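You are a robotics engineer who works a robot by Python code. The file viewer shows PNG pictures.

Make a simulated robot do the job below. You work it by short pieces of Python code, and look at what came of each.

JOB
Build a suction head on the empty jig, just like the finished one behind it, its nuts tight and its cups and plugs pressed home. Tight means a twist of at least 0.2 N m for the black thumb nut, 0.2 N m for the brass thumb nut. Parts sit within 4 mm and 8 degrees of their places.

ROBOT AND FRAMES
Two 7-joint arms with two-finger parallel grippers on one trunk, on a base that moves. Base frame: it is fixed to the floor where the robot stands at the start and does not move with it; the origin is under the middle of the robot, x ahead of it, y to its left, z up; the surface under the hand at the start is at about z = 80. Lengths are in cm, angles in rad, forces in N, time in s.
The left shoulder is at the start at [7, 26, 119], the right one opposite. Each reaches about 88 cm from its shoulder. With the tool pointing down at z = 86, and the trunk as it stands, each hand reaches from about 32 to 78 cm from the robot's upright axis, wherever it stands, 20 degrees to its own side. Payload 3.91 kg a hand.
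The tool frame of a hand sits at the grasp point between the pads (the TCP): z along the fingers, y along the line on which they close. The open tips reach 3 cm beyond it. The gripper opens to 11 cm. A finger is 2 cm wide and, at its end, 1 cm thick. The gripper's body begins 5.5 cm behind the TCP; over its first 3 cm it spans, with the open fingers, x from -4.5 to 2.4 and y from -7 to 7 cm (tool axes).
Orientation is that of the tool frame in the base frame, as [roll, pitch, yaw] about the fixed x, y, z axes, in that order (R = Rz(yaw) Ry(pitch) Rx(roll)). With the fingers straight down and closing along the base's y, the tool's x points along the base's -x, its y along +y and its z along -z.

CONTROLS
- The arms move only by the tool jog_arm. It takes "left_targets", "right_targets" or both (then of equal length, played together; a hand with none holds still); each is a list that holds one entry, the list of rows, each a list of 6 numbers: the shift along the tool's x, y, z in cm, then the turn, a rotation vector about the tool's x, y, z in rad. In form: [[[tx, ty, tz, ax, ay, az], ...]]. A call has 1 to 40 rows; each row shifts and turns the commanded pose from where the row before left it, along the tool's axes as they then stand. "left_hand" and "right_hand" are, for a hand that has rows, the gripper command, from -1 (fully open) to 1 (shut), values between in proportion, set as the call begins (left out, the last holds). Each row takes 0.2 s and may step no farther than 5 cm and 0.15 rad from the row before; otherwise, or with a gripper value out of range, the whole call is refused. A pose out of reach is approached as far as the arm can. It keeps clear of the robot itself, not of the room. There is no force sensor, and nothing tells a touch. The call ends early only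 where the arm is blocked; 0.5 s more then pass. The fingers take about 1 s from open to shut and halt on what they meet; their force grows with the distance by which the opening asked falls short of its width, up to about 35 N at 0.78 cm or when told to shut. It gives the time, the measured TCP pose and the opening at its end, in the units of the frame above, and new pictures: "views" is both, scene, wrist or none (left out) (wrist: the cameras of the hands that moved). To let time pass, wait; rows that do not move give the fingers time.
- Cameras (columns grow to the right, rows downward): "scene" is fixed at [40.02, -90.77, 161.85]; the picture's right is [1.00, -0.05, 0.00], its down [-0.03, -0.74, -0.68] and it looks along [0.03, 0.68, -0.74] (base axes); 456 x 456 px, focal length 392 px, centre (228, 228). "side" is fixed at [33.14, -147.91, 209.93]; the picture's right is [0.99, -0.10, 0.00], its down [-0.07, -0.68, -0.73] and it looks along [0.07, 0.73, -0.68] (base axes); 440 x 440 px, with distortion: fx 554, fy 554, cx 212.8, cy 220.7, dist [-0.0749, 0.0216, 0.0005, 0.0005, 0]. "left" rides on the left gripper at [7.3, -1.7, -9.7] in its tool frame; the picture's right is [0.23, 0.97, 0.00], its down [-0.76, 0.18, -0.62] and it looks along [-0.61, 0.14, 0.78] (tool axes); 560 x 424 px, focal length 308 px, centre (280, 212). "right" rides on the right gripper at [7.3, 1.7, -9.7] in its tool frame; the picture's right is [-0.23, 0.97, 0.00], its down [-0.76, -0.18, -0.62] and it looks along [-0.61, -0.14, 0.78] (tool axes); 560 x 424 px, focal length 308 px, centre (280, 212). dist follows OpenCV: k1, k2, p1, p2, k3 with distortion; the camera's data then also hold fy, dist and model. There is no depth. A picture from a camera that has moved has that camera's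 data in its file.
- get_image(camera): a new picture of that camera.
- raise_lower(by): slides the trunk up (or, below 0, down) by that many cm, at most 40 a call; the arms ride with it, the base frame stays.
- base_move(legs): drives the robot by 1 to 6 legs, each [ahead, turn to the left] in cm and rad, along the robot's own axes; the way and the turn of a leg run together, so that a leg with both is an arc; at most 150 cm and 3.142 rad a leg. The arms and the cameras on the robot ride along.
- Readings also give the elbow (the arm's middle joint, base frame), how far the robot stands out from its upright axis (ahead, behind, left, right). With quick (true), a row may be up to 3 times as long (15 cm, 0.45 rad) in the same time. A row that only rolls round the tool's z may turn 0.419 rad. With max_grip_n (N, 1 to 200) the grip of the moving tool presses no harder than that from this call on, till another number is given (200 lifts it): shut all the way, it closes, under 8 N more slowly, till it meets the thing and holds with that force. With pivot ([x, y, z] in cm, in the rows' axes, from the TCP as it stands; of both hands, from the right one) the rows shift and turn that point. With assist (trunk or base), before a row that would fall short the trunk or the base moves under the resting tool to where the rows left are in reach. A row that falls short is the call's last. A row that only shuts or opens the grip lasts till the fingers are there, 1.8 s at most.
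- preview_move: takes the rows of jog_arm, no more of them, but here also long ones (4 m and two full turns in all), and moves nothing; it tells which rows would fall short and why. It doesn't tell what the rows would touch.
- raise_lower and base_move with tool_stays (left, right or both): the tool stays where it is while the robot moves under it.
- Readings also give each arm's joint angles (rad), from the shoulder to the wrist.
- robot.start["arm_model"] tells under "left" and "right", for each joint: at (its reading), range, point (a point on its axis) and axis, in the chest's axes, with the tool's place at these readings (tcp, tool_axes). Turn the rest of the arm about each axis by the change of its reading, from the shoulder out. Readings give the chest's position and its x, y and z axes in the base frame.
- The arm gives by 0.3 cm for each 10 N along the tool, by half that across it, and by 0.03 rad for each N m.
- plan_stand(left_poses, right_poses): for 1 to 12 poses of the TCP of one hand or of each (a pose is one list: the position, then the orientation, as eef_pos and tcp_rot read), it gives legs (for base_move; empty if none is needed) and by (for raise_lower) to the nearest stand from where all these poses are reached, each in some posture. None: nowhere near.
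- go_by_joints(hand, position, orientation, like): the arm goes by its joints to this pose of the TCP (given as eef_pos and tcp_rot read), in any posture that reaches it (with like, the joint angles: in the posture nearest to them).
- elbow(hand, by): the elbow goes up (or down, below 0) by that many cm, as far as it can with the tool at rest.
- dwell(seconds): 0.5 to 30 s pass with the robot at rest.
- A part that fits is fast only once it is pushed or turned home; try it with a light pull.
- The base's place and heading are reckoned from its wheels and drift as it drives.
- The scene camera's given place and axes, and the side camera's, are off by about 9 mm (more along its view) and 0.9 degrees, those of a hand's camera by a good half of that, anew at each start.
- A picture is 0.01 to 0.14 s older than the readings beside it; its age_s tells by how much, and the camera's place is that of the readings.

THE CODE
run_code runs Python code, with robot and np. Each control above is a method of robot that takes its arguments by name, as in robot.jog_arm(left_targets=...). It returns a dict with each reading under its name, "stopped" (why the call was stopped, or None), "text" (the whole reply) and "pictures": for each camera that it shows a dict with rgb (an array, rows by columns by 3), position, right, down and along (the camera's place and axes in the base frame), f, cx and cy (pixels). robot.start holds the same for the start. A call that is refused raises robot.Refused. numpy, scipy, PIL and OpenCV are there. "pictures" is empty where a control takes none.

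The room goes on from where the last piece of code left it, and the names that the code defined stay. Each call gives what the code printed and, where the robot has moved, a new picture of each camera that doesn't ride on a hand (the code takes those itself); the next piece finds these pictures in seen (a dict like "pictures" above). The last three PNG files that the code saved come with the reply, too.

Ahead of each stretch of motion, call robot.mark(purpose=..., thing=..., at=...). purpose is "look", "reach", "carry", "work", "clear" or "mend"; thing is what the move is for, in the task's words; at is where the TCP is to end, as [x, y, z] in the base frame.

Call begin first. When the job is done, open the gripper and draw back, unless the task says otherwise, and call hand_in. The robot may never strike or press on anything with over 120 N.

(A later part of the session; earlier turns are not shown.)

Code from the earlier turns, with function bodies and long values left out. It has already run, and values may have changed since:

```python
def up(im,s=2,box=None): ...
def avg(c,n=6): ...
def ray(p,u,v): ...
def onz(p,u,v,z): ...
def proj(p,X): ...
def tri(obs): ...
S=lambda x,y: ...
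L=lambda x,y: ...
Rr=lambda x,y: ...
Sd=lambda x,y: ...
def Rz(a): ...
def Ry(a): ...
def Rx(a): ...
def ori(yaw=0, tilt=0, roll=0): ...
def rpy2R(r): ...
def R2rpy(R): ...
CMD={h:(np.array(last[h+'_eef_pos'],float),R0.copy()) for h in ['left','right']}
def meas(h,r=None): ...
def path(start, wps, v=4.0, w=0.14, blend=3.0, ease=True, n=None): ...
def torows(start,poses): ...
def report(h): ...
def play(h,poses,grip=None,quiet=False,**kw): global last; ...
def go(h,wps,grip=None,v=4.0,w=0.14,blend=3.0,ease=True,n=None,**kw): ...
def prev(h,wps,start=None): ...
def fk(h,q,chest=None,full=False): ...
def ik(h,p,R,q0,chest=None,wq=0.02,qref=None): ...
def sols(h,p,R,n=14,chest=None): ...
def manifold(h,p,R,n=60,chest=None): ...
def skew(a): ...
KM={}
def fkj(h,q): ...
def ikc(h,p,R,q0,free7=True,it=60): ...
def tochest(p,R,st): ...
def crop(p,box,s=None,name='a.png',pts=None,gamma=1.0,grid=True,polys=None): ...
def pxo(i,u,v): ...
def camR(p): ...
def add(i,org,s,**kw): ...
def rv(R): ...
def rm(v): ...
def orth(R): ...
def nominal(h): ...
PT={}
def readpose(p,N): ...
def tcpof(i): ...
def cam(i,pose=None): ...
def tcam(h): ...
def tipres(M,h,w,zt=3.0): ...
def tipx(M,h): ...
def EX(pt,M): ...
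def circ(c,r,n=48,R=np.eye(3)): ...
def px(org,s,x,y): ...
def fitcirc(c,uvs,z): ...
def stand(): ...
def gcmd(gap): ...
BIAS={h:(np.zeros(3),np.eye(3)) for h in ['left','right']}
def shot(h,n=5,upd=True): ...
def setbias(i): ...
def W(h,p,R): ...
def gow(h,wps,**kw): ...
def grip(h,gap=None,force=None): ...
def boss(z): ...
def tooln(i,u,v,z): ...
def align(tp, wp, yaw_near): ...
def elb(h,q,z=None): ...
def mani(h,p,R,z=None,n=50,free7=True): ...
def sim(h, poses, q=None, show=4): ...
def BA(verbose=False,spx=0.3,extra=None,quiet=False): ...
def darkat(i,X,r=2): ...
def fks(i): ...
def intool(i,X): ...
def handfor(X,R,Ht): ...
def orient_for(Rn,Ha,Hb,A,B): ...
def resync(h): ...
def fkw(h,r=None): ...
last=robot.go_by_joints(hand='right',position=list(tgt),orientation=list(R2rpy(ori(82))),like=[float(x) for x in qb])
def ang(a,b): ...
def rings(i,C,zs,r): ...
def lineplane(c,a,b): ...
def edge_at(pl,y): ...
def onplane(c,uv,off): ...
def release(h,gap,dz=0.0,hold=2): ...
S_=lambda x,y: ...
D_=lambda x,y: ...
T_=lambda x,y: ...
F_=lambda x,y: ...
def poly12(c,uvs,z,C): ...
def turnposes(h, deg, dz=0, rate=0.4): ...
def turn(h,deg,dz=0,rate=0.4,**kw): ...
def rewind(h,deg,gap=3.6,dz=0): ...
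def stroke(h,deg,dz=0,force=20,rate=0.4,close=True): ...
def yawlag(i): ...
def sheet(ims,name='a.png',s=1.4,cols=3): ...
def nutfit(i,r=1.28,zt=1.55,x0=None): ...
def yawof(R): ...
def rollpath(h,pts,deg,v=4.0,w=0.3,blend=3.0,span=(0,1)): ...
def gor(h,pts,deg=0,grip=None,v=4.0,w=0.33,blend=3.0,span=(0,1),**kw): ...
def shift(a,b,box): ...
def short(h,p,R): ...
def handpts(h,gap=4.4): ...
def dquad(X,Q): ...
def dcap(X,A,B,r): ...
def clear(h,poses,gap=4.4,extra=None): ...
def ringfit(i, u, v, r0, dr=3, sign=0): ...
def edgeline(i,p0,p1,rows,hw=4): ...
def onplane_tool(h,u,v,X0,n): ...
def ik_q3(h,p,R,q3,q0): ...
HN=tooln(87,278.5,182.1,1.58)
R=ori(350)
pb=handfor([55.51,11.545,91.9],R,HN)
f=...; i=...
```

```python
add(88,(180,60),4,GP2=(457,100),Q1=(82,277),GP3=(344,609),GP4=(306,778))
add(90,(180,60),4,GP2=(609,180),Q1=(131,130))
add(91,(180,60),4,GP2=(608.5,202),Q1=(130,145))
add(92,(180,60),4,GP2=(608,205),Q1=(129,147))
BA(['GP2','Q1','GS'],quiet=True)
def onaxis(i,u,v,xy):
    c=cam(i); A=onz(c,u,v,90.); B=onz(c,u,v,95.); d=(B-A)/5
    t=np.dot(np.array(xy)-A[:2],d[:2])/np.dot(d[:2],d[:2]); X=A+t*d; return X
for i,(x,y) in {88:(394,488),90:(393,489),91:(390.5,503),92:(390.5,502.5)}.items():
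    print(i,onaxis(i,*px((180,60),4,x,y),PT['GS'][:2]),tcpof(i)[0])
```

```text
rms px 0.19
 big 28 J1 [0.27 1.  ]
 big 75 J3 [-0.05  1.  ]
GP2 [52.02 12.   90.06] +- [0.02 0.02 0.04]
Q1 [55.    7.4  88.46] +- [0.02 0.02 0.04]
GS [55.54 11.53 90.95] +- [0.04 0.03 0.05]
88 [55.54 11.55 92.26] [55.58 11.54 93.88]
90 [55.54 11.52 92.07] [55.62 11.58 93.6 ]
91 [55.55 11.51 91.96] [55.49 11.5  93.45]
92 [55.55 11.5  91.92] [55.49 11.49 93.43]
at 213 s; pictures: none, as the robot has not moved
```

```python
rewind('left',330)
r=stroke('left',-330,dz=-0.04,force=20)
i=shot('left'); print(yawlag(i))
f=nutfit(i,r=1.27,zt=1.55); print({k:v for k,v in f.items() if k!='U'})
crop(i,(180,60,420,300),4,'a.png',polys=[f['U']])
```

```text
left pos [55.67 11.6  93.47] err [0.11 0.07 0.41] rot err(deg) [0.29 0.11 0.15] gap 2.34 q [ 1.58  0.01 -2.26  1.63 -0.88 -0.03 -2.86] t 222.2 chestz 136.63
shot 93 left est [55.62 11.59 93.45] est-cmd [0.06 0.06 0.39] [0.24 0.19 0.19] est-fk [ 0.15 -0.   -0.15] [-0.01 -0.02 -0.  ]
(0.19, 0.19)
{'rel': np.float64(7.0), 'world': np.float64(12.2), 'x': array([0.09, 0.01, 1.22, 1.27])}
a.png origin 180 60 scale 4
at 222 s; pictures: scene, side, a.png
```

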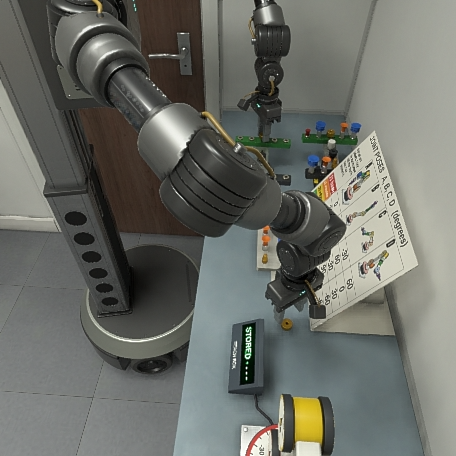

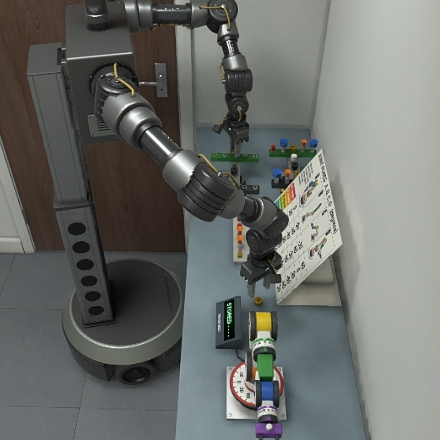

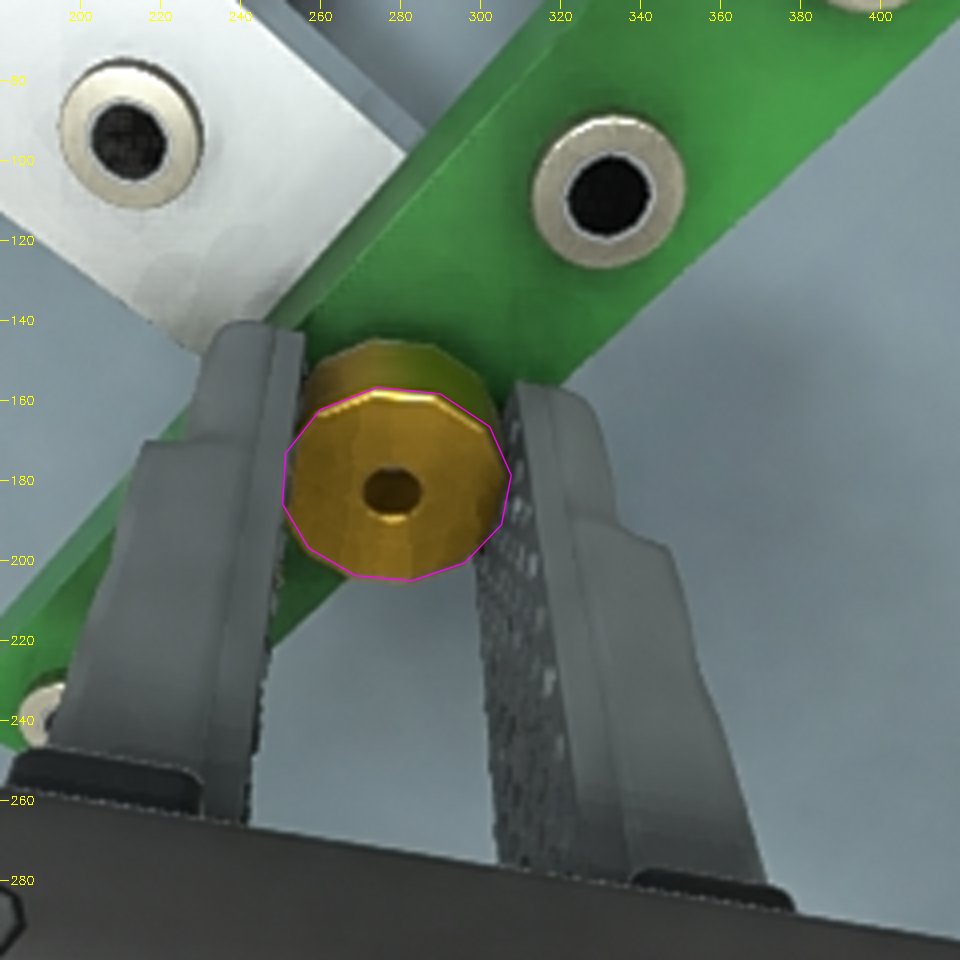

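```python
add(93,(180,60),4,GP2=(608.5,196),Q1=(128.5,141))
BA(quiet=True)
print(onaxis(93,*px((180,60),4,392,491),PT['GS'][:2]))
rewind('left',330)
r=stroke('left',-100,dz=-0.0,force=20)
i=shot('left'); print(yawlag(i))
f=nutfit(i,r=1.27,zt=1.55); print({k:v for k,v in f.items() if k!='U'})
crop(i,(180,60,420,300),4,'a.png',polys=[f['U']])
```

```text
rms px 0.15
[55.53 11.53 91.83]
left pos [55.52 11.52 93.5 ] err [-0.04 -0.01  0.44] rot err(deg) [-0.    0.4   0.42] gap 2.47 q [ 1.49  0.07 -2.09  1.61 -1.05 -0.1   1.08] t 229.4 chestz 136.58
shot 94 left est [55.55 11.54 93.49] est-cmd [-0.01  0.01  0.43] [-0.02  0.33  0.41] est-fk [ 0.08 -0.09 -0.07] [-0.04  0.09 -0.01]
(0.41, 0.42)
{'rel': np.float64(7.8), 'world': np.float64(3.2), 'x': array([ 0.09, -0.03,  1.28,  1.24])}
a.png origin 180 60 scale 4
at 229 s; pictures: scene, side, a.png
```

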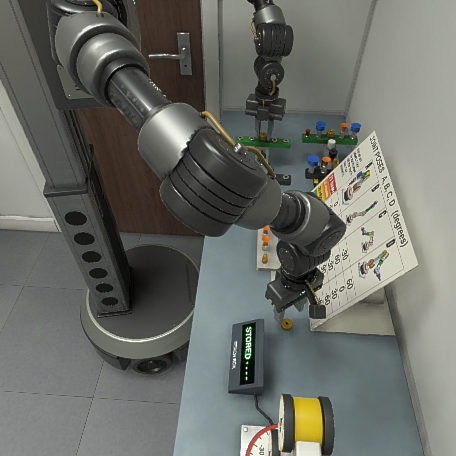

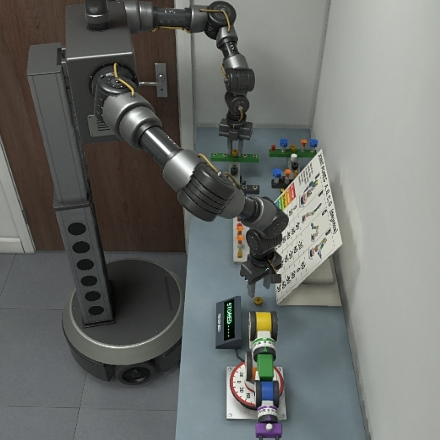

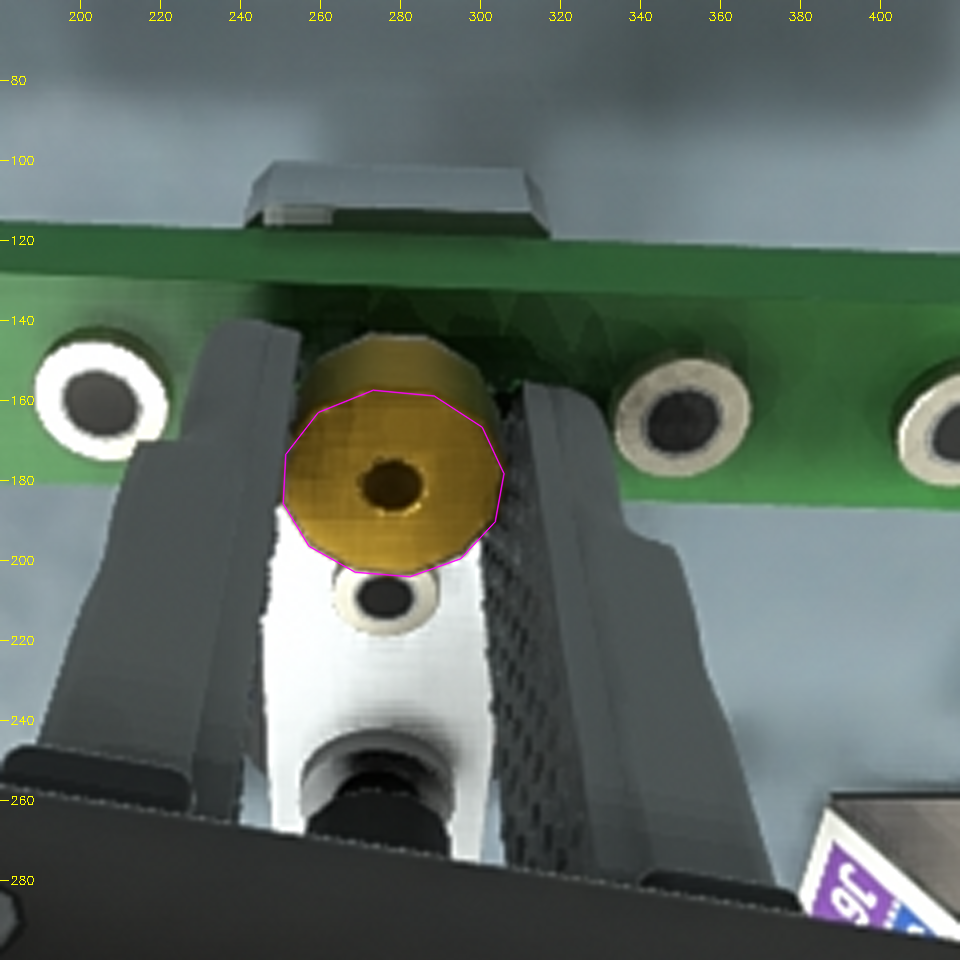

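```python
robot.mark(purpose='work',thing='tighten the brass thumb nut on the green bar',at=[55.5,11.5,93.4])
r=stroke('left',-17,dz=0,force=30,rate=0.1,close=True)
i=shot('left'); print(yawlag(i))
f=nutfit(i,r=1.27,zt=1.6); print({k:v for k,v in f.items() if k!='U'})
crop(i,(180,60,420,300),4,'a.png',polys=[f['U']])
```

```text
left pos [55.53 11.52 93.5 ] err [-0.03 -0.01  0.44] rot err(deg) [-0.02  0.23  0.23] gap 2.46 q [ 1.52  0.05 -2.15  1.62 -0.99 -0.07  0.81] t 230.7 chestz 136.6
shot 95 left est [55.54 11.49 93.49] est-cmd [-0.02 -0.04  0.44] [-0.09  0.2   0.25] est-fk [ 0.08 -0.05 -0.14] [-0.07 -0.02  0.05]
(0.25, 0.2)
{'rel': np.float64(8.9), 'world': np.float64(17.1), 'x': array([ 0.11, -0.03,  1.21,  1.29])}
a.png origin 180 60 scale 4
at 231 s; pictures: scene, side, a.png
```

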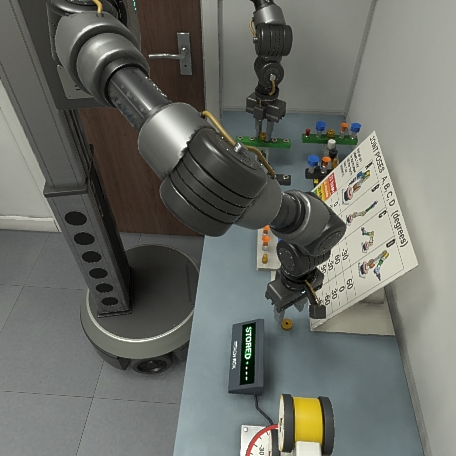

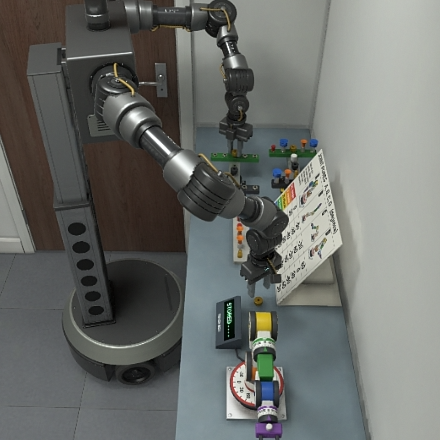

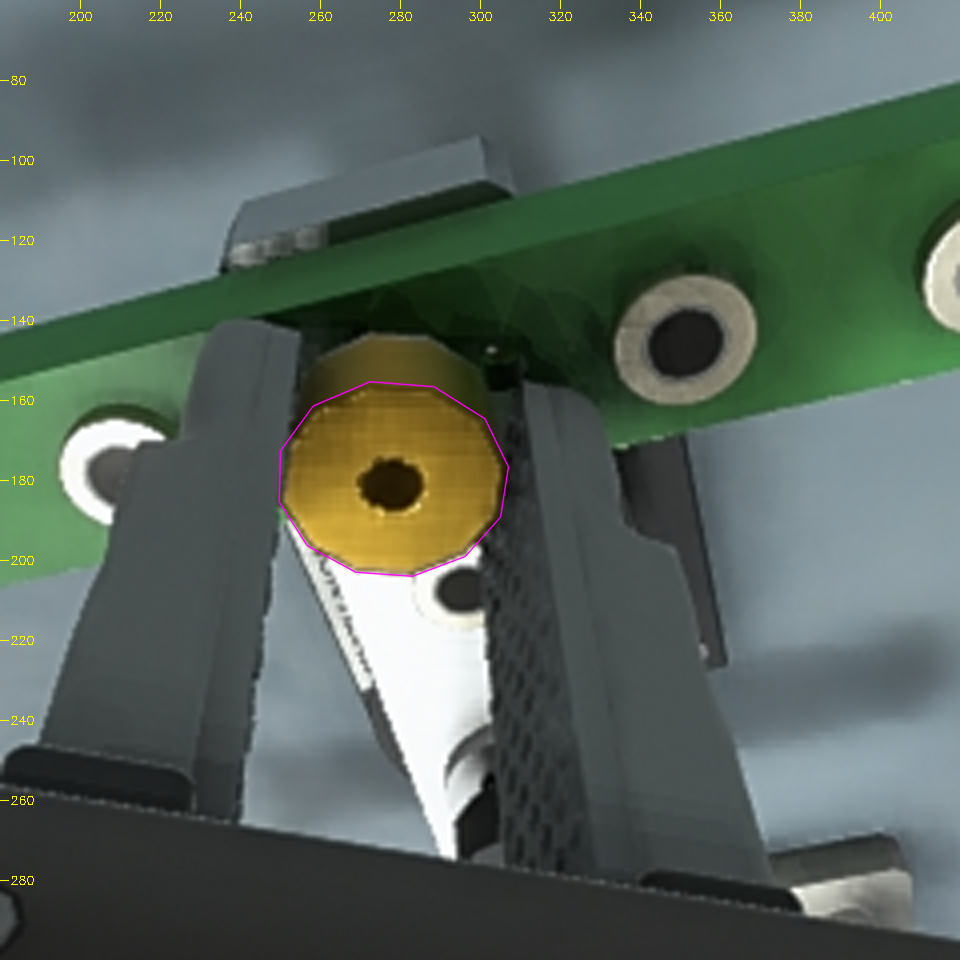

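```python
r=stroke('left',-75,dz=0,force=24,rate=0.3,close=False)
i=shot('left'); print(yawlag(i))
f=nutfit(i,r=1.27,zt=1.62); print({k:v for k,v in f.items() if k!='U'})
crop(i,(180,60,420,300),4,'a.png',polys=[f['U']])
```

```text
left pos [55.63 11.65 93.49] err [0.07 0.12 0.43] rot err(deg) [0.21 0.22 0.29] gap 2.34 q [ 1.56  0.03 -2.2   1.63 -0.95 -0.05 -0.47] t 232.4 chestz 136.19
shot 96 left est [55.67 11.58 93.52] est-cmd [0.11 0.05 0.46] [0.24 0.18 0.31] est-fk [ 0.17  0.02 -0.01] [ 0.04 -0.   -0.14]
(0.31, 0.45)
{'rel': np.float64(-8.0), 'world': np.float64(15.3), 'x': array([ 0.09, -0.01,  1.22,  1.25])}
a.png origin 180 60 scale 4
at 232 s; pictures: scene, side, a.png
```

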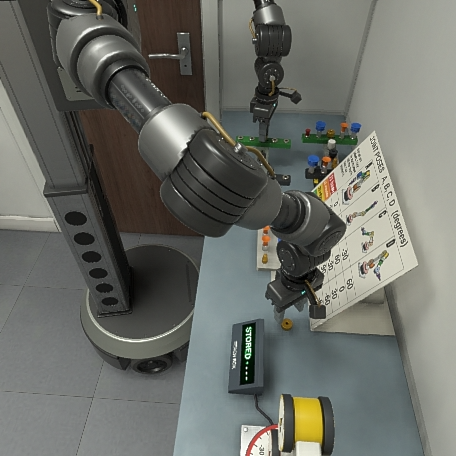

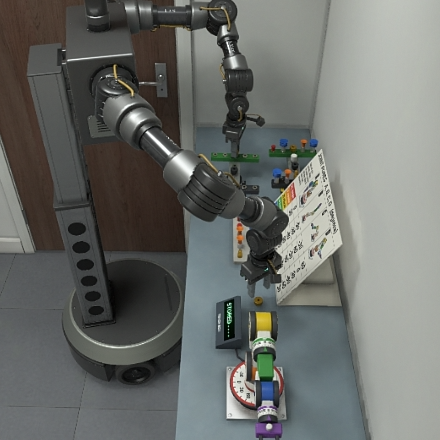

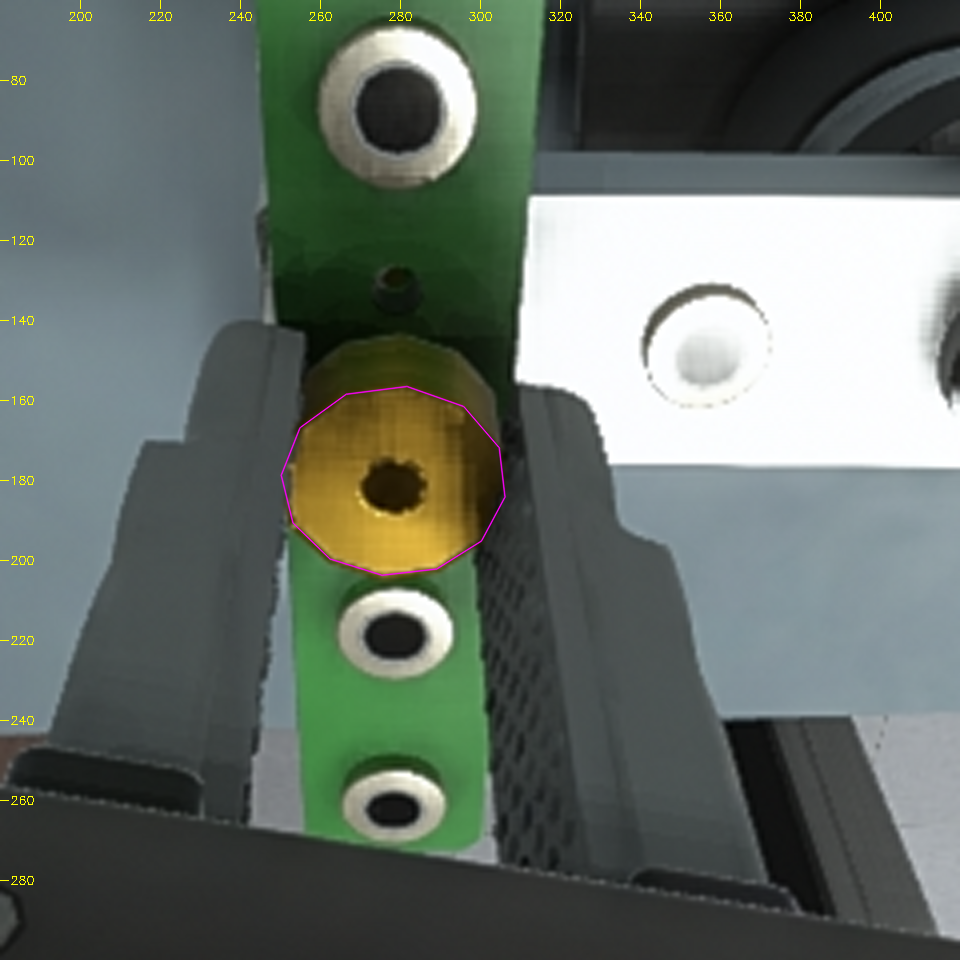

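```python
r=stroke('left',-17,dz=0,force=32,rate=0.1,close=True)
i=shot('left'); print(yawlag(i))
f=nutfit(i,r=1.27,zt=1.62); print({k:v for k,v in f.items() if k!='U'})
crop(i,(180,60,420,300),4,'a.png',polys=[f['U']])
```

```text
left pos [55.64 11.65 93.49] err [0.08 0.12 0.43] rot err(deg) [0.25 0.06 0.67] gap 2.32 q [ 1.56  0.04 -2.18  1.64 -0.96 -0.05 -0.76] t 233.8 chestz 135.81
shot 97 left est [55.65 11.57 93.46] est-cmd [0.09 0.04 0.4 ] [0.26 0.11 0.62] est-fk [ 0.17 -0.02 -0.08] [ 0.06  0.01 -0.05]
(0.62, 0.67)
{'rel': np.float64(-6.4), 'world': np.float64(0.2), 'x': array([ 0.09, -0.04,  1.24,  1.28])}
a.png origin 180 60 scale 4
at 234 s; pictures: scene, side, a.png
```

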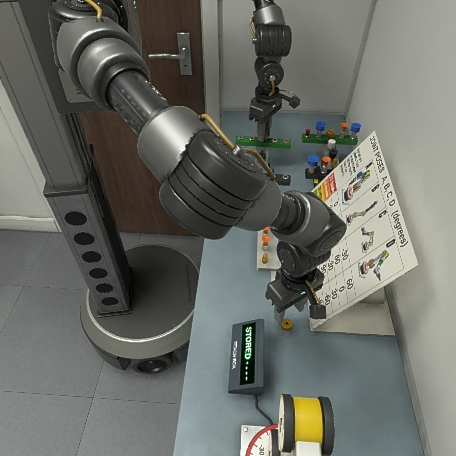

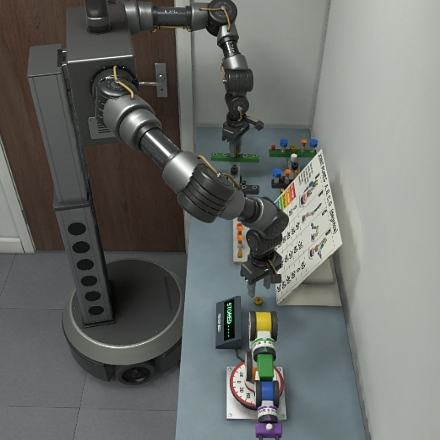

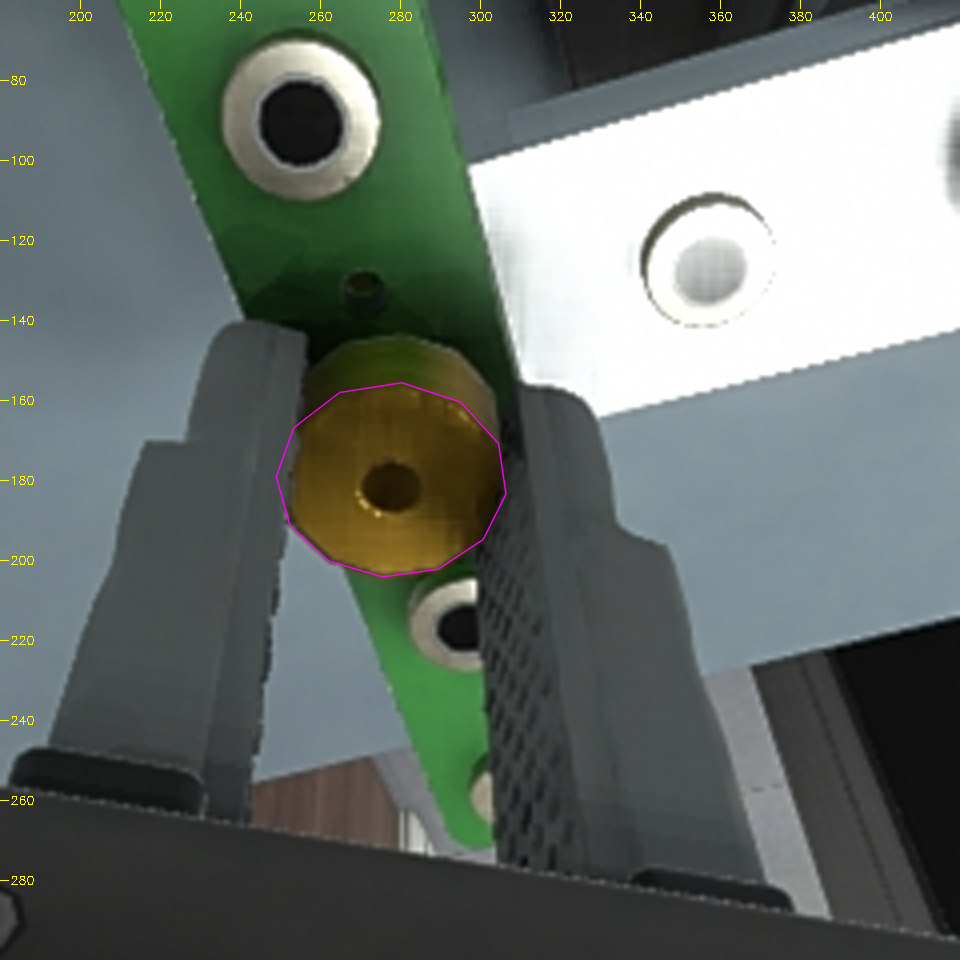

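```python
r=stroke('left',-10,dz=0,force=32,rate=0.1,close=False)
i=shot('left'); print(yawlag(i))
f=nutfit(i,r=1.27,zt=1.62); print({k:v for k,v in f.items() if k!='U'})
crop(i,(180,60,420,300),4,'a.png',polys=[f['U']])
print(yawof(CMD['left'][1]))
```

```text
left pos [55.63 11.66 93.48] err [0.07 0.13 0.42] rot err(deg) [0.25 0.08 0.99] gap 2.32 q [ 1.58  0.03 -2.21  1.64 -0.94 -0.04 -0.92] t 234.6 chestz 135.81
shot 98 left est [55.61 11.62 93.49] est-cmd [0.05 0.09 0.44] [0.27 0.09 0.93] est-fk [ 0.09 -0.01 -0.09] [0.05 0.14 0.  ]
(0.93, 0.93)
{'rel': np.float64(-6.7), 'world': np.float64(20.2), 'x': array([ 0.04, -0.01,  1.3 ,  1.25])}
a.png origin 180 60 scale 4
130.99729134627705
at 235 s; pictures: scene, side, a.png
```

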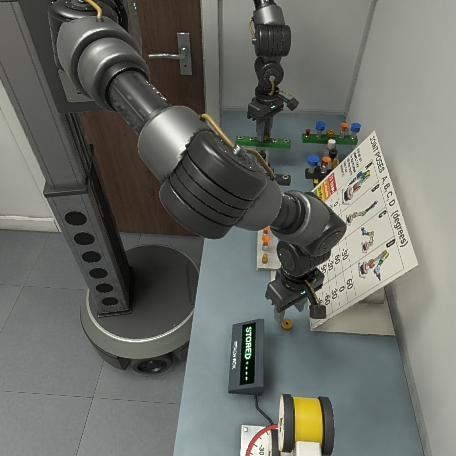

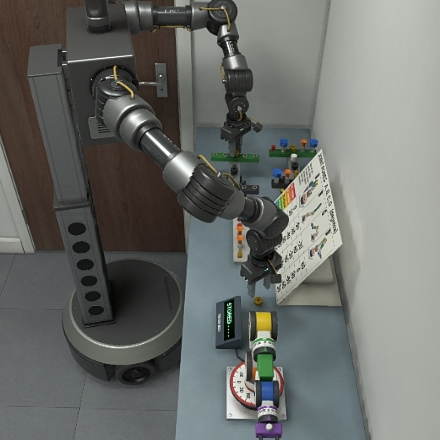

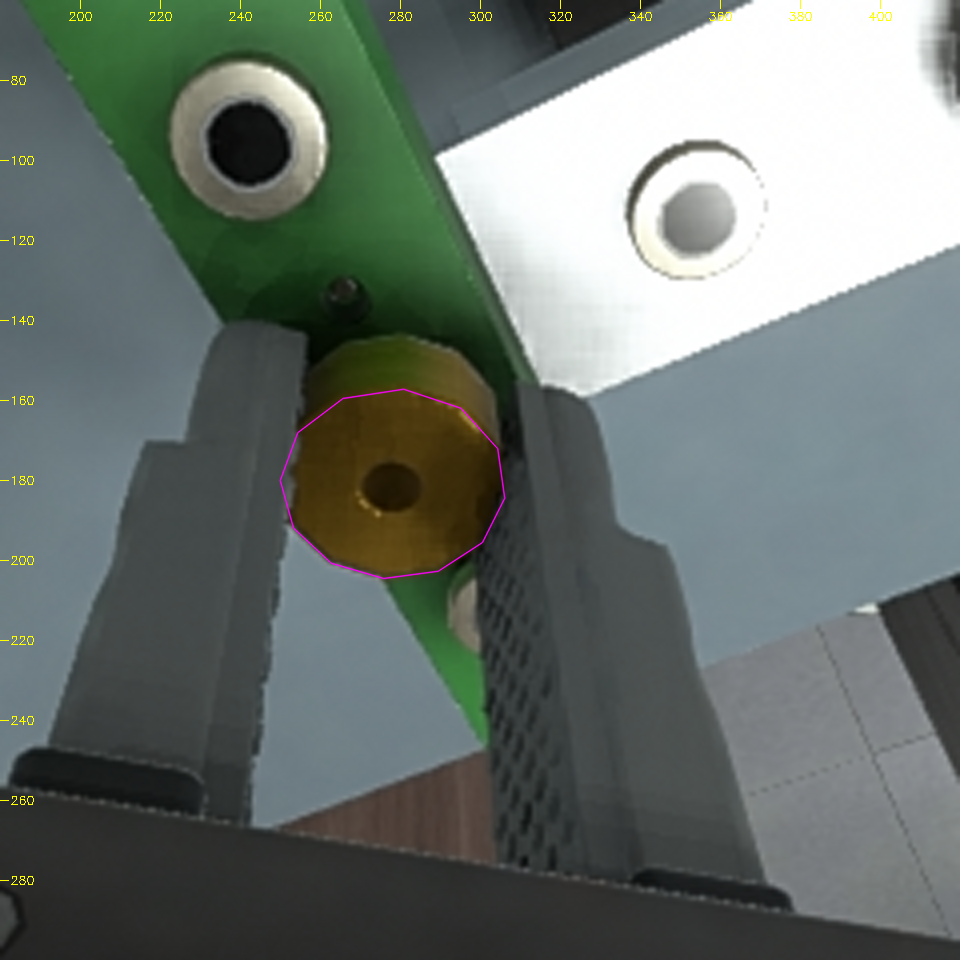

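```python
p,R=CMD['left']
for tgt,Rt in [((62,29,102),ori(131,0)),((65,28,101),ori(180,0)),((65,28,99),ori(268,-20)),((60,30,104),ori(150,0,0))]:
    print('---',tgt)
    ps=path(CMD['left'],[(p+[0,0,5],R),(tgt,Rt)],v=4,w=0.14)
    sim('left',ps,show=100)
```

```text
--- (62, 29, 102)
0 [55.56 11.53 94.61] q [ 1.6   0.03 -2.2   1.66 -0.94 -0.03 -0.92] elbow [ 51.65  30.17 135.02] m 0.37 j3 e 0.00
7 [ 62.  29. 102.] q [ 1.79  0.38 -2.28  1.63 -0.93  0.17 -1.3 ] elbow [ 47.88  42.89 141.75] m 0.28 j3 e 0.00
elbow y range 30.171021432033108 42.89159608846961
--- (65, 28, 101)
0 [55.56 11.53 94.49] q [ 1.59  0.03 -2.2   1.66 -0.94 -0.03 -0.93] elbow [ 51.65  30.15 134.93] m 0.37 j3 e 0.00
9 [ 65.  28. 101.] q [ 1.69  0.35 -2.15  1.45 -1.05  0.18 -0.56] elbow [ 48.86  41.56 138.56] m 0.41 j3 e 0.00
elbow y range 30.151808323261562 41.55955036410564
--- (65, 28, 99)
0 [55.56 11.53 94.59] q [ 1.6   0.03 -2.2   1.66 -0.94 -0.03 -0.93] elbow [ 51.65  30.17 135.  ] m 0.37 j3 e 0.00
20 [65. 28. 99.] q [ 1.57  0.17 -2.05  1.29 -1.4  -0.06  1.  ] elbow [ 50.96  34.87 134.22] m 0.07 j5 e 0.00
elbow y range 30.168287558662573 35.005886620930944
--- (60, 30, 104)
0 [55.56 11.53 94.44] q [ 1.59  0.03 -2.2   1.66 -0.94 -0.03 -0.93] elbow [ 51.65  30.14 134.89] m 0.37 j3 e 0.00
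8 [ 60.  30. 104.] q [ 1.82  0.45 -2.22  1.74 -1.    0.14 -0.96] elbow [ 46.49  45.3  142.63] m 0.34 j3 e 0.00
elbow y range 30.14300941160282 45.303368098850854
at 235 s; pictures: none, as the robot has not moved
```

```python
sc=seen['scene']
for uv in [(405,330),(355,130),(300,112),(225,112),(200,300),(180,440),(420,440)]:
    print(uv,onz(sc,*uv,79.83))
def follow(h,poses,q=None):
    q=np.array(last[h+'_joint angles']) if q is None else q.copy(); rg=KM[h]['rg']; out=[]
    for p,R in poses:
        pc,Rc=tochest(p,R,stand())
        for k in range(25):
            a,Q,J,_=fkj(h,q); e=np.r_[pc-a,30*rv(Rc@Q.T)]
            if np.linalg.norm(e)<0.01: break
            dq=J.T@np.linalg.solve(J@J.T+1*np.eye(6),e); q=np.clip(q+dq*min(1,0.2/max(np.abs(dq).max(),1e-9)),rg[:,0],rg[:,1])
        out.append((q.copy(),np.linalg.norm(e)))
    return out
print(KM['left']['rg'].T, KM['right']['rg'].T)
print(elb('left',np.array(last['left_joint angles'])))
RW={}
for nm,X in dict(Sb=(53.2,-5.9,93.5),GP1=(48.35,12.5,96),GP4=(62.65,10.56,96),GP2=(52,12,96),Q1=(55,7.4,93)).items():
    for yw in (82,172,262,345):
        ps=path(CMD['right'],[((55,-35,100),ori(120)),((X[0],X[1],102),ori(yw) if yw<290 else ori(260)),(X,ori(yw))],v=4,w=0.14)
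        o=follow('right',ps); q,e=o[-1]; rg=KM['right']['rg']; E=elb('right',q)
        RW[(nm,yw)]=(q,np.array(X,float),ori(yw))
        print(nm,yw,'q',q,'e %.2f'%max(e for _,e in o),'m %.2f'%np.minimum(q-rg[:,0],rg[:,1]-q).min(),'elbow',E[3],'wrist',E[5])
```

```text
(405, 330) [ 82.59 -49.15  79.83]
(355, 130) [92.6  31.29 79.83]
(300, 112) [74.45 44.52 79.83]
(225, 112) [45.22 45.89 79.83]
(200, 300) [ 35.62 -38.96  79.83]
(180, 440) [ 31.88 -69.69  79.83]
(420, 440) [ 77.39 -71.82  79.83]
[[-1.15 -0.4  -2.57  0.03 -1.47 -2.01 -3.  ]
 [ 2.97  2.57  2.57  2.51  1.47  2.01  3.  ]] [[-1.15 -0.4  -2.57  0.03 -1.47 -2.01 -3.  ]
 [ 2.97  2.57  2.57  2.51  1.47  2.01  3.  ]]
[[ 14.61  20.03 135.82]
 [ 13.81  27.22 135.81]
 [ 25.05  28.8  135.88]
 [ 51.64  30.02 134.19]
 [ 55.72  11.6  120.33]
 [ 55.42  11.59 112.58]
 [ 55.45  11.6  107.08]]
Sb 82 q [ 1.41  0.26 -1.95  1.85 -1.2  -0.26  1.82] e 0.00 m 0.26 elbow [ 56.73 -27.3  128.83] wrist [ 53.2  -5.9 112.5]
Sb 172 q [ 1.45  0.24 -2.    1.85 -1.16 -0.24  0.26] e 0.00 m 0.31 elbow [ 56.94 -26.85 129.84] wrist [ 53.2   -5.91 112.5 ]
Sb 262 q [ 1.48  0.23 -2.06  1.86 -1.1  -0.23 -1.29] e 0.00 m 0.36 elbow [ 57.13 -26.28 130.93] wrist [ 53.21  -5.9  112.5 ]
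Sb 345 q [ 1.55  0.18 -2.18  1.87 -0.99 -0.19 -2.7 ] e 0.01 m 0.30 elbow [ 57.4  -24.79 133.3 ] wrist [ 53.2  -5.9 112.5]
GP1 82 q [ 1.44 -0.24 -1.91  1.53 -1.26 -0.11  2.02] e 0.00 m 0.17 elbow [ 53.69  -8.99 130.09] wrist [ 48.35  12.5  115.  ]
GP1 172 q [ 1.48 -0.25 -1.96  1.54 -1.2  -0.08  0.47] e 0.00 m 0.15 elbow [ 53.68  -8.53 131.41] wrist [ 48.35  12.49 115.  ]
GP1 262 q [ 1.53 -0.27 -2.03  1.56 -1.13 -0.04 -1.07] e 0.00 m 0.13 elbow [ 53.55  -7.94 132.85] wrist [ 48.36  12.5  115.  ]
GP1 345 q [ 1.66 -0.34 -2.22  1.59 -0.89  0.07 -2.41] e 0.01 m 0.06 elbow [ 52.47  -5.68 137.06] wrist [ 48.35  12.5  115.  ]
GP4 82 q [ 1.45 -0.21 -1.93  1.02 -1.22  0.07  1.51] e 0.00 m 0.19 elbow [ 54.18  -9.99 130.38] wrist [ 62.64  10.56 115.  ]
GP4 172 q [ 1.5  -0.22 -2.05  1.06 -1.13  0.16  0.01] e 0.00 m 0.18 elbow [ 54.2   -9.55 131.91] wrist [ 62.65  10.55 115.  ]
GP4 262 q [ 1.56 -0.25 -2.18  1.1  -1.02  0.25 -1.47] e 0.00 m 0.15 elbow [ 54.05  -8.87 133.62] wrist [ 62.66  10.56 115.  ]
GP4 345 q [ 1.69 -0.34 -2.49  1.2  -0.68  0.41 -2.66] e 0.01 m 0.06 elbow [ 52.88  -6.44 137.46] wrist [ 62.65  10.56 115.  ]
GP2 82 q [ 1.44 -0.21 -1.9   1.43 -1.25 -0.08  1.89] e 0.00 m 0.20 elbow [ 54.16 -10.01 130.24] wrist [ 52.  12. 115.]
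GP2 172 q [ 1.49 -0.22 -1.97  1.45 -1.18 -0.03  0.36] e 0.00 m 0.18 elbow [ 54.15  -9.5  131.7 ] wrist [ 52.    11.99 115.  ]
GP2 262 q [ 1.54 -0.24 -2.05  1.47 -1.1   0.02 -1.17] e 0.00 m 0.16 elbow [ 54.01  -8.83 133.3 ] wrist [ 52.01  12.   115.  ]
GP2 345 q [ 1.68 -0.33 -2.27  1.51 -0.84  0.14 -2.49] e 0.01 m 0.08 elbow [ 52.84  -6.38 137.58] wrist [ 52.  12. 115.]
Q1 82 q [ 1.4  -0.09 -1.94  1.43 -1.2  -0.12  1.78] e 0.00 m 0.26 elbow [ 55.31 -14.27 128.38] wrist [ 55.    7.4 112. ]
Q1 172 q [ 1.44 -0.11 -2.01  1.45 -1.13 -0.07  0.24] e 0.00 m 0.30 elbow [ 55.41 -13.69 129.79] wrist [ 55.     7.39 112.  ]
Q1 262 q [ 1.49 -0.13 -2.1   1.46 -1.05 -0.03 -1.28] e 0.00 m 0.27 elbow [ 55.4  -12.91 131.35] wrist [ 55.01   7.4  112.  ]
Q1 345 q [ 1.62 -0.22 -2.32  1.51 -0.81  0.09 -2.6 ] e 0.00 m 0.19 elbow [ 54.69 -10.22 135.35] wrist [ 55.    7.4 112. ]
at 235 s; pictures: none, as the robot has not moved
```

```python
def capsules(h,q,p,R,gap=4.0):
    E=elb(h,q); P_=[]
    for a,b,r in ((2,3,6.5),(3,4,6.5),(4,5,6.3),(5,6,5)):
        for t in np.linspace(0,1,6): P_.append(np.r_[E[a]*(1-t)+E[b]*t,r])
    H=handpts(h,gap); P_=np.vstack([P_,np.c_[p+H[:,:3]@R.T,H[:,3]]])
    return P_
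RC=np.vstack([capsules('right',q,X+[0,0,dz],R) for k,(q,X,R) in RW.items() for dz in (0,5) if k[1] in (82,172,345)])
from scipy.spatial.distance import cdist
p,R=CMD['left']; rng=np.random.default_rng(0); res=[]
import time; t0=time.time()
for n in range(400):
    X=np.array([rng.uniform(62,80),rng.uniform(24,36),rng.uniform(97,112)]); yw=rng.uniform(120,220); lean=np.radians([rng.uniform(0,35),rng.uniform(-30,10),0])
    Rt=rm(lean)@ori(yw)
    ps=path(CMD['left'],[(p+[0,0,5],R),(X,Rt)],v=6,w=0.25,ease=False)
    o=follow('left',ps); rg=KM['left']['rg']
    ey=max(elb('left',q)[3][1] for q,e in o); m=min(np.minimum(q-rg[:,0],rg[:,1]-q).min() for q,e in o); e=max(e for q,e in o)
    C=capsules('left',o[-1][0],X,Rt); d=(cdist(C[:,:3],RC[:,:3])-C[:,3:4]-RC[:,3][None]).min()
    hy=(C[24:,1]+C[24:,3]).max(); hx=(C[24:,0]+C[24:,3]).max()
    if ey<37 and m>0.12 and e<0.05 and hy<41.5 and hx<86: res.append((d,X,yw,np.degrees(lean),ey,m,hy,hx,o[-1][0]))
    if time.time()-t0>60: break
res.sort(key=lambda r:-r[0])
print(n,len(res))
for r_ in res[:10]: print([np.round(x,2) for x in r_])
```

```text
399 150
[np.float64(8.61), array([ 75.36,  30.38, 109.3 ]), np.float64(176.46), array([ 4.3 , -4.32,  0.  ]), np.float64(36.44), np.float64(0.31), np.float64(37.08), np.float64(85.01), array([ 1.78,  0.15, -2.26,  0.96, -1.12,  0.43, -0.88])]
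[np.float64(7.88), array([ 75.73,  35.53, 109.68]), np.float64(201.67), array([16.58, -0.59,  0.  ]), np.float64(35.46), np.float64(0.17), np.float64(41.05), np.float64(84.73), array([ 1.72,  0.03, -2.4 ,  0.66, -1.3 ,  0.48, -0.66])]
[np.float64(7.06), array([ 71.93,  31.42, 109.17]), np.float64(178.16), array([7.05, 8.8 , 0.  ]), np.float64(34.75), np.float64(0.12), np.float64(37.75), np.float64(83.96), array([ 1.76,  0.02, -2.44,  0.77, -1.28,  0.73, -1.01])]
[np.float64(6.93), array([ 72.54,  28.82, 110.39]), np.float64(175.08), array([3.12, 5.01, 0.  ]), np.float64(35.17), np.float64(0.24), np.float64(35.69), np.float64(84.0), array([ 1.8 ,  0.08, -2.32,  0.9 , -1.22,  0.64, -0.96])]
[np.float64(6.67), array([ 69.1 ,  35.9 , 110.86]), np.float64(135.2), array([20.65, -2.15,  0.  ]), np.float64(36.1), np.float64(0.14), np.float64(40.17), np.float64(78.08), array([ 1.93,  0.18, -2.43,  1.34, -1.17,  0.29, -1.4 ])]
[np.float64(6.67), array([77.48, 32.57, 99.23]), np.float64(131.03), array([  6.07, -13.59,   0.  ]), np.float64(36.12), np.float64(0.16), np.float64(38.31), np.float64(83.81), array([ 1.64,  0.17, -2.41,  0.97, -0.8 ,  0.24, -1.55])]
[np.float64(6.28), array([ 74.9 ,  31.75, 106.17]), np.float64(127.37), array([ 8.62, -7.02,  0.  ]), np.float64(35.36), np.float64(0.15), np.float64(36.98), np.float64(82.26), array([ 1.79,  0.15, -2.41,  1.09, -0.96,  0.36, -1.59])]
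[np.float64(6.12), array([ 79.7 ,  34.04, 108.67]), np.float64(208.85), array([ 22.1 , -15.75,   0.  ]), np.float64(35.77), np.float64(0.28), np.float64(38.82), np.float64(84.76), array([ 1.71,  0.07, -2.25,  0.82, -1.18,  0.07, -0.37])]
[np.float64(5.77), array([ 74.7 ,  32.34, 103.57]), np.float64(203.47), array([11.33, -5.07,  0.  ]), np.float64(36.35), np.float64(0.3), np.float64(38.5), np.float64(82.64), array([ 1.66,  0.15, -2.22,  0.92, -1.16,  0.24, -0.44])]
[np.float64(5.19), array([ 68.83,  35.84, 106.83]), np.float64(147.88), array([19.15,  2.01,  0.  ]), np.float64(35.87), np.float64(0.14), np.float64(40.86), np.float64(79.34), array([ 1.83,  0.17, -2.43,  1.22, -1.18,  0.33, -1.24])]
at 235 s; pictures: none, as the robot has not moved
```

```python
p,R=CMD['left']
X=np.array([73,31,104.]); Rt=rm(np.radians([9,-7,0]))@ori(150)
wps=[(p+[0,0,5.5],R),(X,Rt)]
ps=path(CMD['left'],wps,v=3.5,w=0.14)
o=follow('left',ps); print('elbow y max',max(elb('left',q)[3][1] for q,e in o),o[-1])
C=capsules('left',o[-1][0],X,Rt); print('clear',(cdist(C[:,:3],RC[:,:3])-C[:,3:4]-RC[:,3][None]).min())
clear('left',ps)
assert max(elb('left',q)[3][1] for q,e in o)<37.5
robot.mark(purpose='clear',thing='brass thumb nut on the green bar',at=X.tolist())
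play('left',[(p,R)]+ps,grip=gcmd(4.0))
print(last['left_elbow'] if 'left_elbow' in last else [k for k in last if 'elbow' in k])
i=shot('right')
N2=PT['N2']
crop(i,(180,40,420,280),4,'a.png',polys=[proj(cam(i),circ(N2,1.27))])
```

```text
elbow y max 36.370890059029385 (array([ 1.75,  0.19, -2.32,  1.17, -1.01,  0.24, -1.17]), np.float64(0.0001766217914196434))
clear 4.757700499883274
{}
left pos [ 72.99  31.1  104.54] err [-0.01  0.1   0.54] rot err(deg) [-0.15  0.16 -0.05] gap 4.03 q [ 1.75  0.21 -2.27  1.17 -1.06  0.22 -1.21] t 237.8 chestz 135.81
[50.43, 37.05, 140.08]
shot 99 right est [ 55.68 -48.22  89.1 ] est-cmd [ 0.06 -0.12 -0.02] [-0.18 -0.16 -0.07] est-fk [ 0.05 -0.05 -0.12] [ 0.04  0.08 -0.05]
a.png origin 180 40 scale 4
at 238 s; pictures: scene, side, a.png
```

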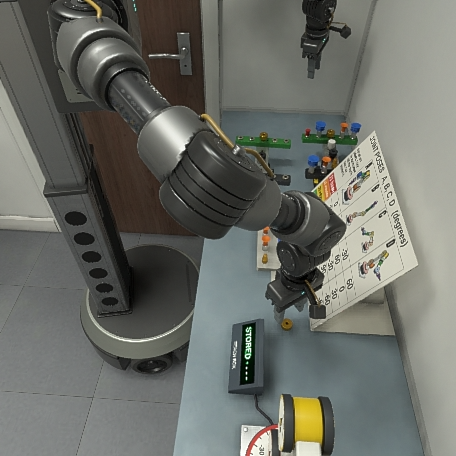

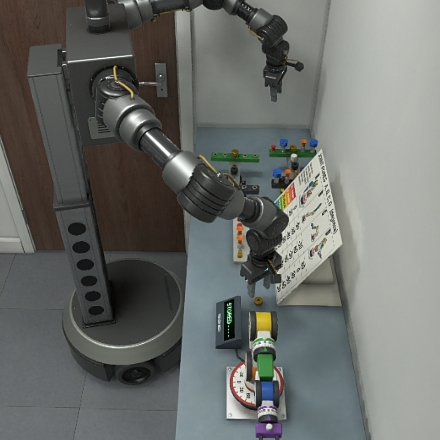

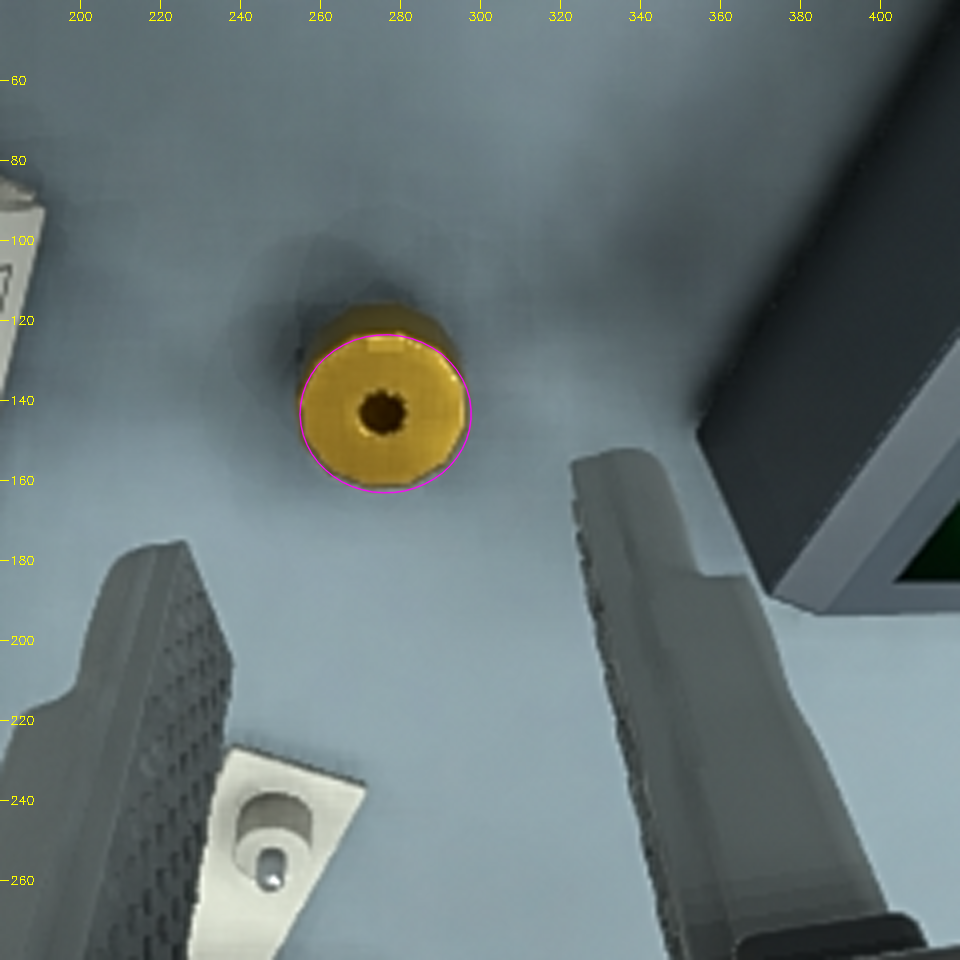

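```python
add(99,(180,40),4,N2=(383,413)); BA(['N2'],quiet=True); setbias(99); print(BIAS['right'][0])
N2=PT['N2']; R=ori(120); X=np.array([N2[0],N2[1],83.6])
robot.mark(purpose='reach',thing='second brass thumb nut',at=X.round(1).tolist())
gow('right',[(X,R)],v=1.5)
grip('right',force=25)
i=shot('right')
f=nutfit(i,r=1.27,zt=1.6); print({k:v for k,v in f.items() if k!='U'})
crop(i,(180,60,420,300),4,'a.png',polys=[f['U']])
```

```text
rms px 0.22
 big 28 J1 [0.35 1.28]
 big 75 J3 [-0.06  1.25]
 big 75 Q2 [ 0.09 -0.84]
 big 80 NK [ 0.11 -1.15]
 big 81 NK [ 0.18 -1.  ]
N2 [ 55.72 -48.17  81.89] +- [0.03 0.03 0.06]
[ 0.02 -0.11 -0.01]
right pos [ 55.65 -48.41  83.57] err [-0.05 -0.35 -0.04] rot err(deg) [-0.34  0.13  0.  ] gap 4.54 q [ 1.25  1.08 -2.12  1.46 -0.73 -0.07 -0.02] t 239.3 chestz 135.81
right pos [ 55.66 -48.26  83.68] err [-0.04 -0.2   0.07] rot err(deg) [-0.18  0.08  0.  ] gap 2.48 q [ 1.25  1.08 -2.12  1.46 -0.73 -0.07 -0.02] t 240.5 chestz 135.81
shot 100 right est [ 55.67 -48.24  83.68] est-cmd [-0.04 -0.18  0.07] [-0.2   0.14 -0.04] est-fk [ 0.11  0.05 -0.02] [ 0.1  -0.03 -0.05]
{'rel': np.float64(-8.3), 'world': np.float64(6.8), 'x': array([-0.05,  0.01,  1.26,  1.24])}
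a.png origin 180 60 scale 4
at 241 s; pictures: scene, side, a.png
```

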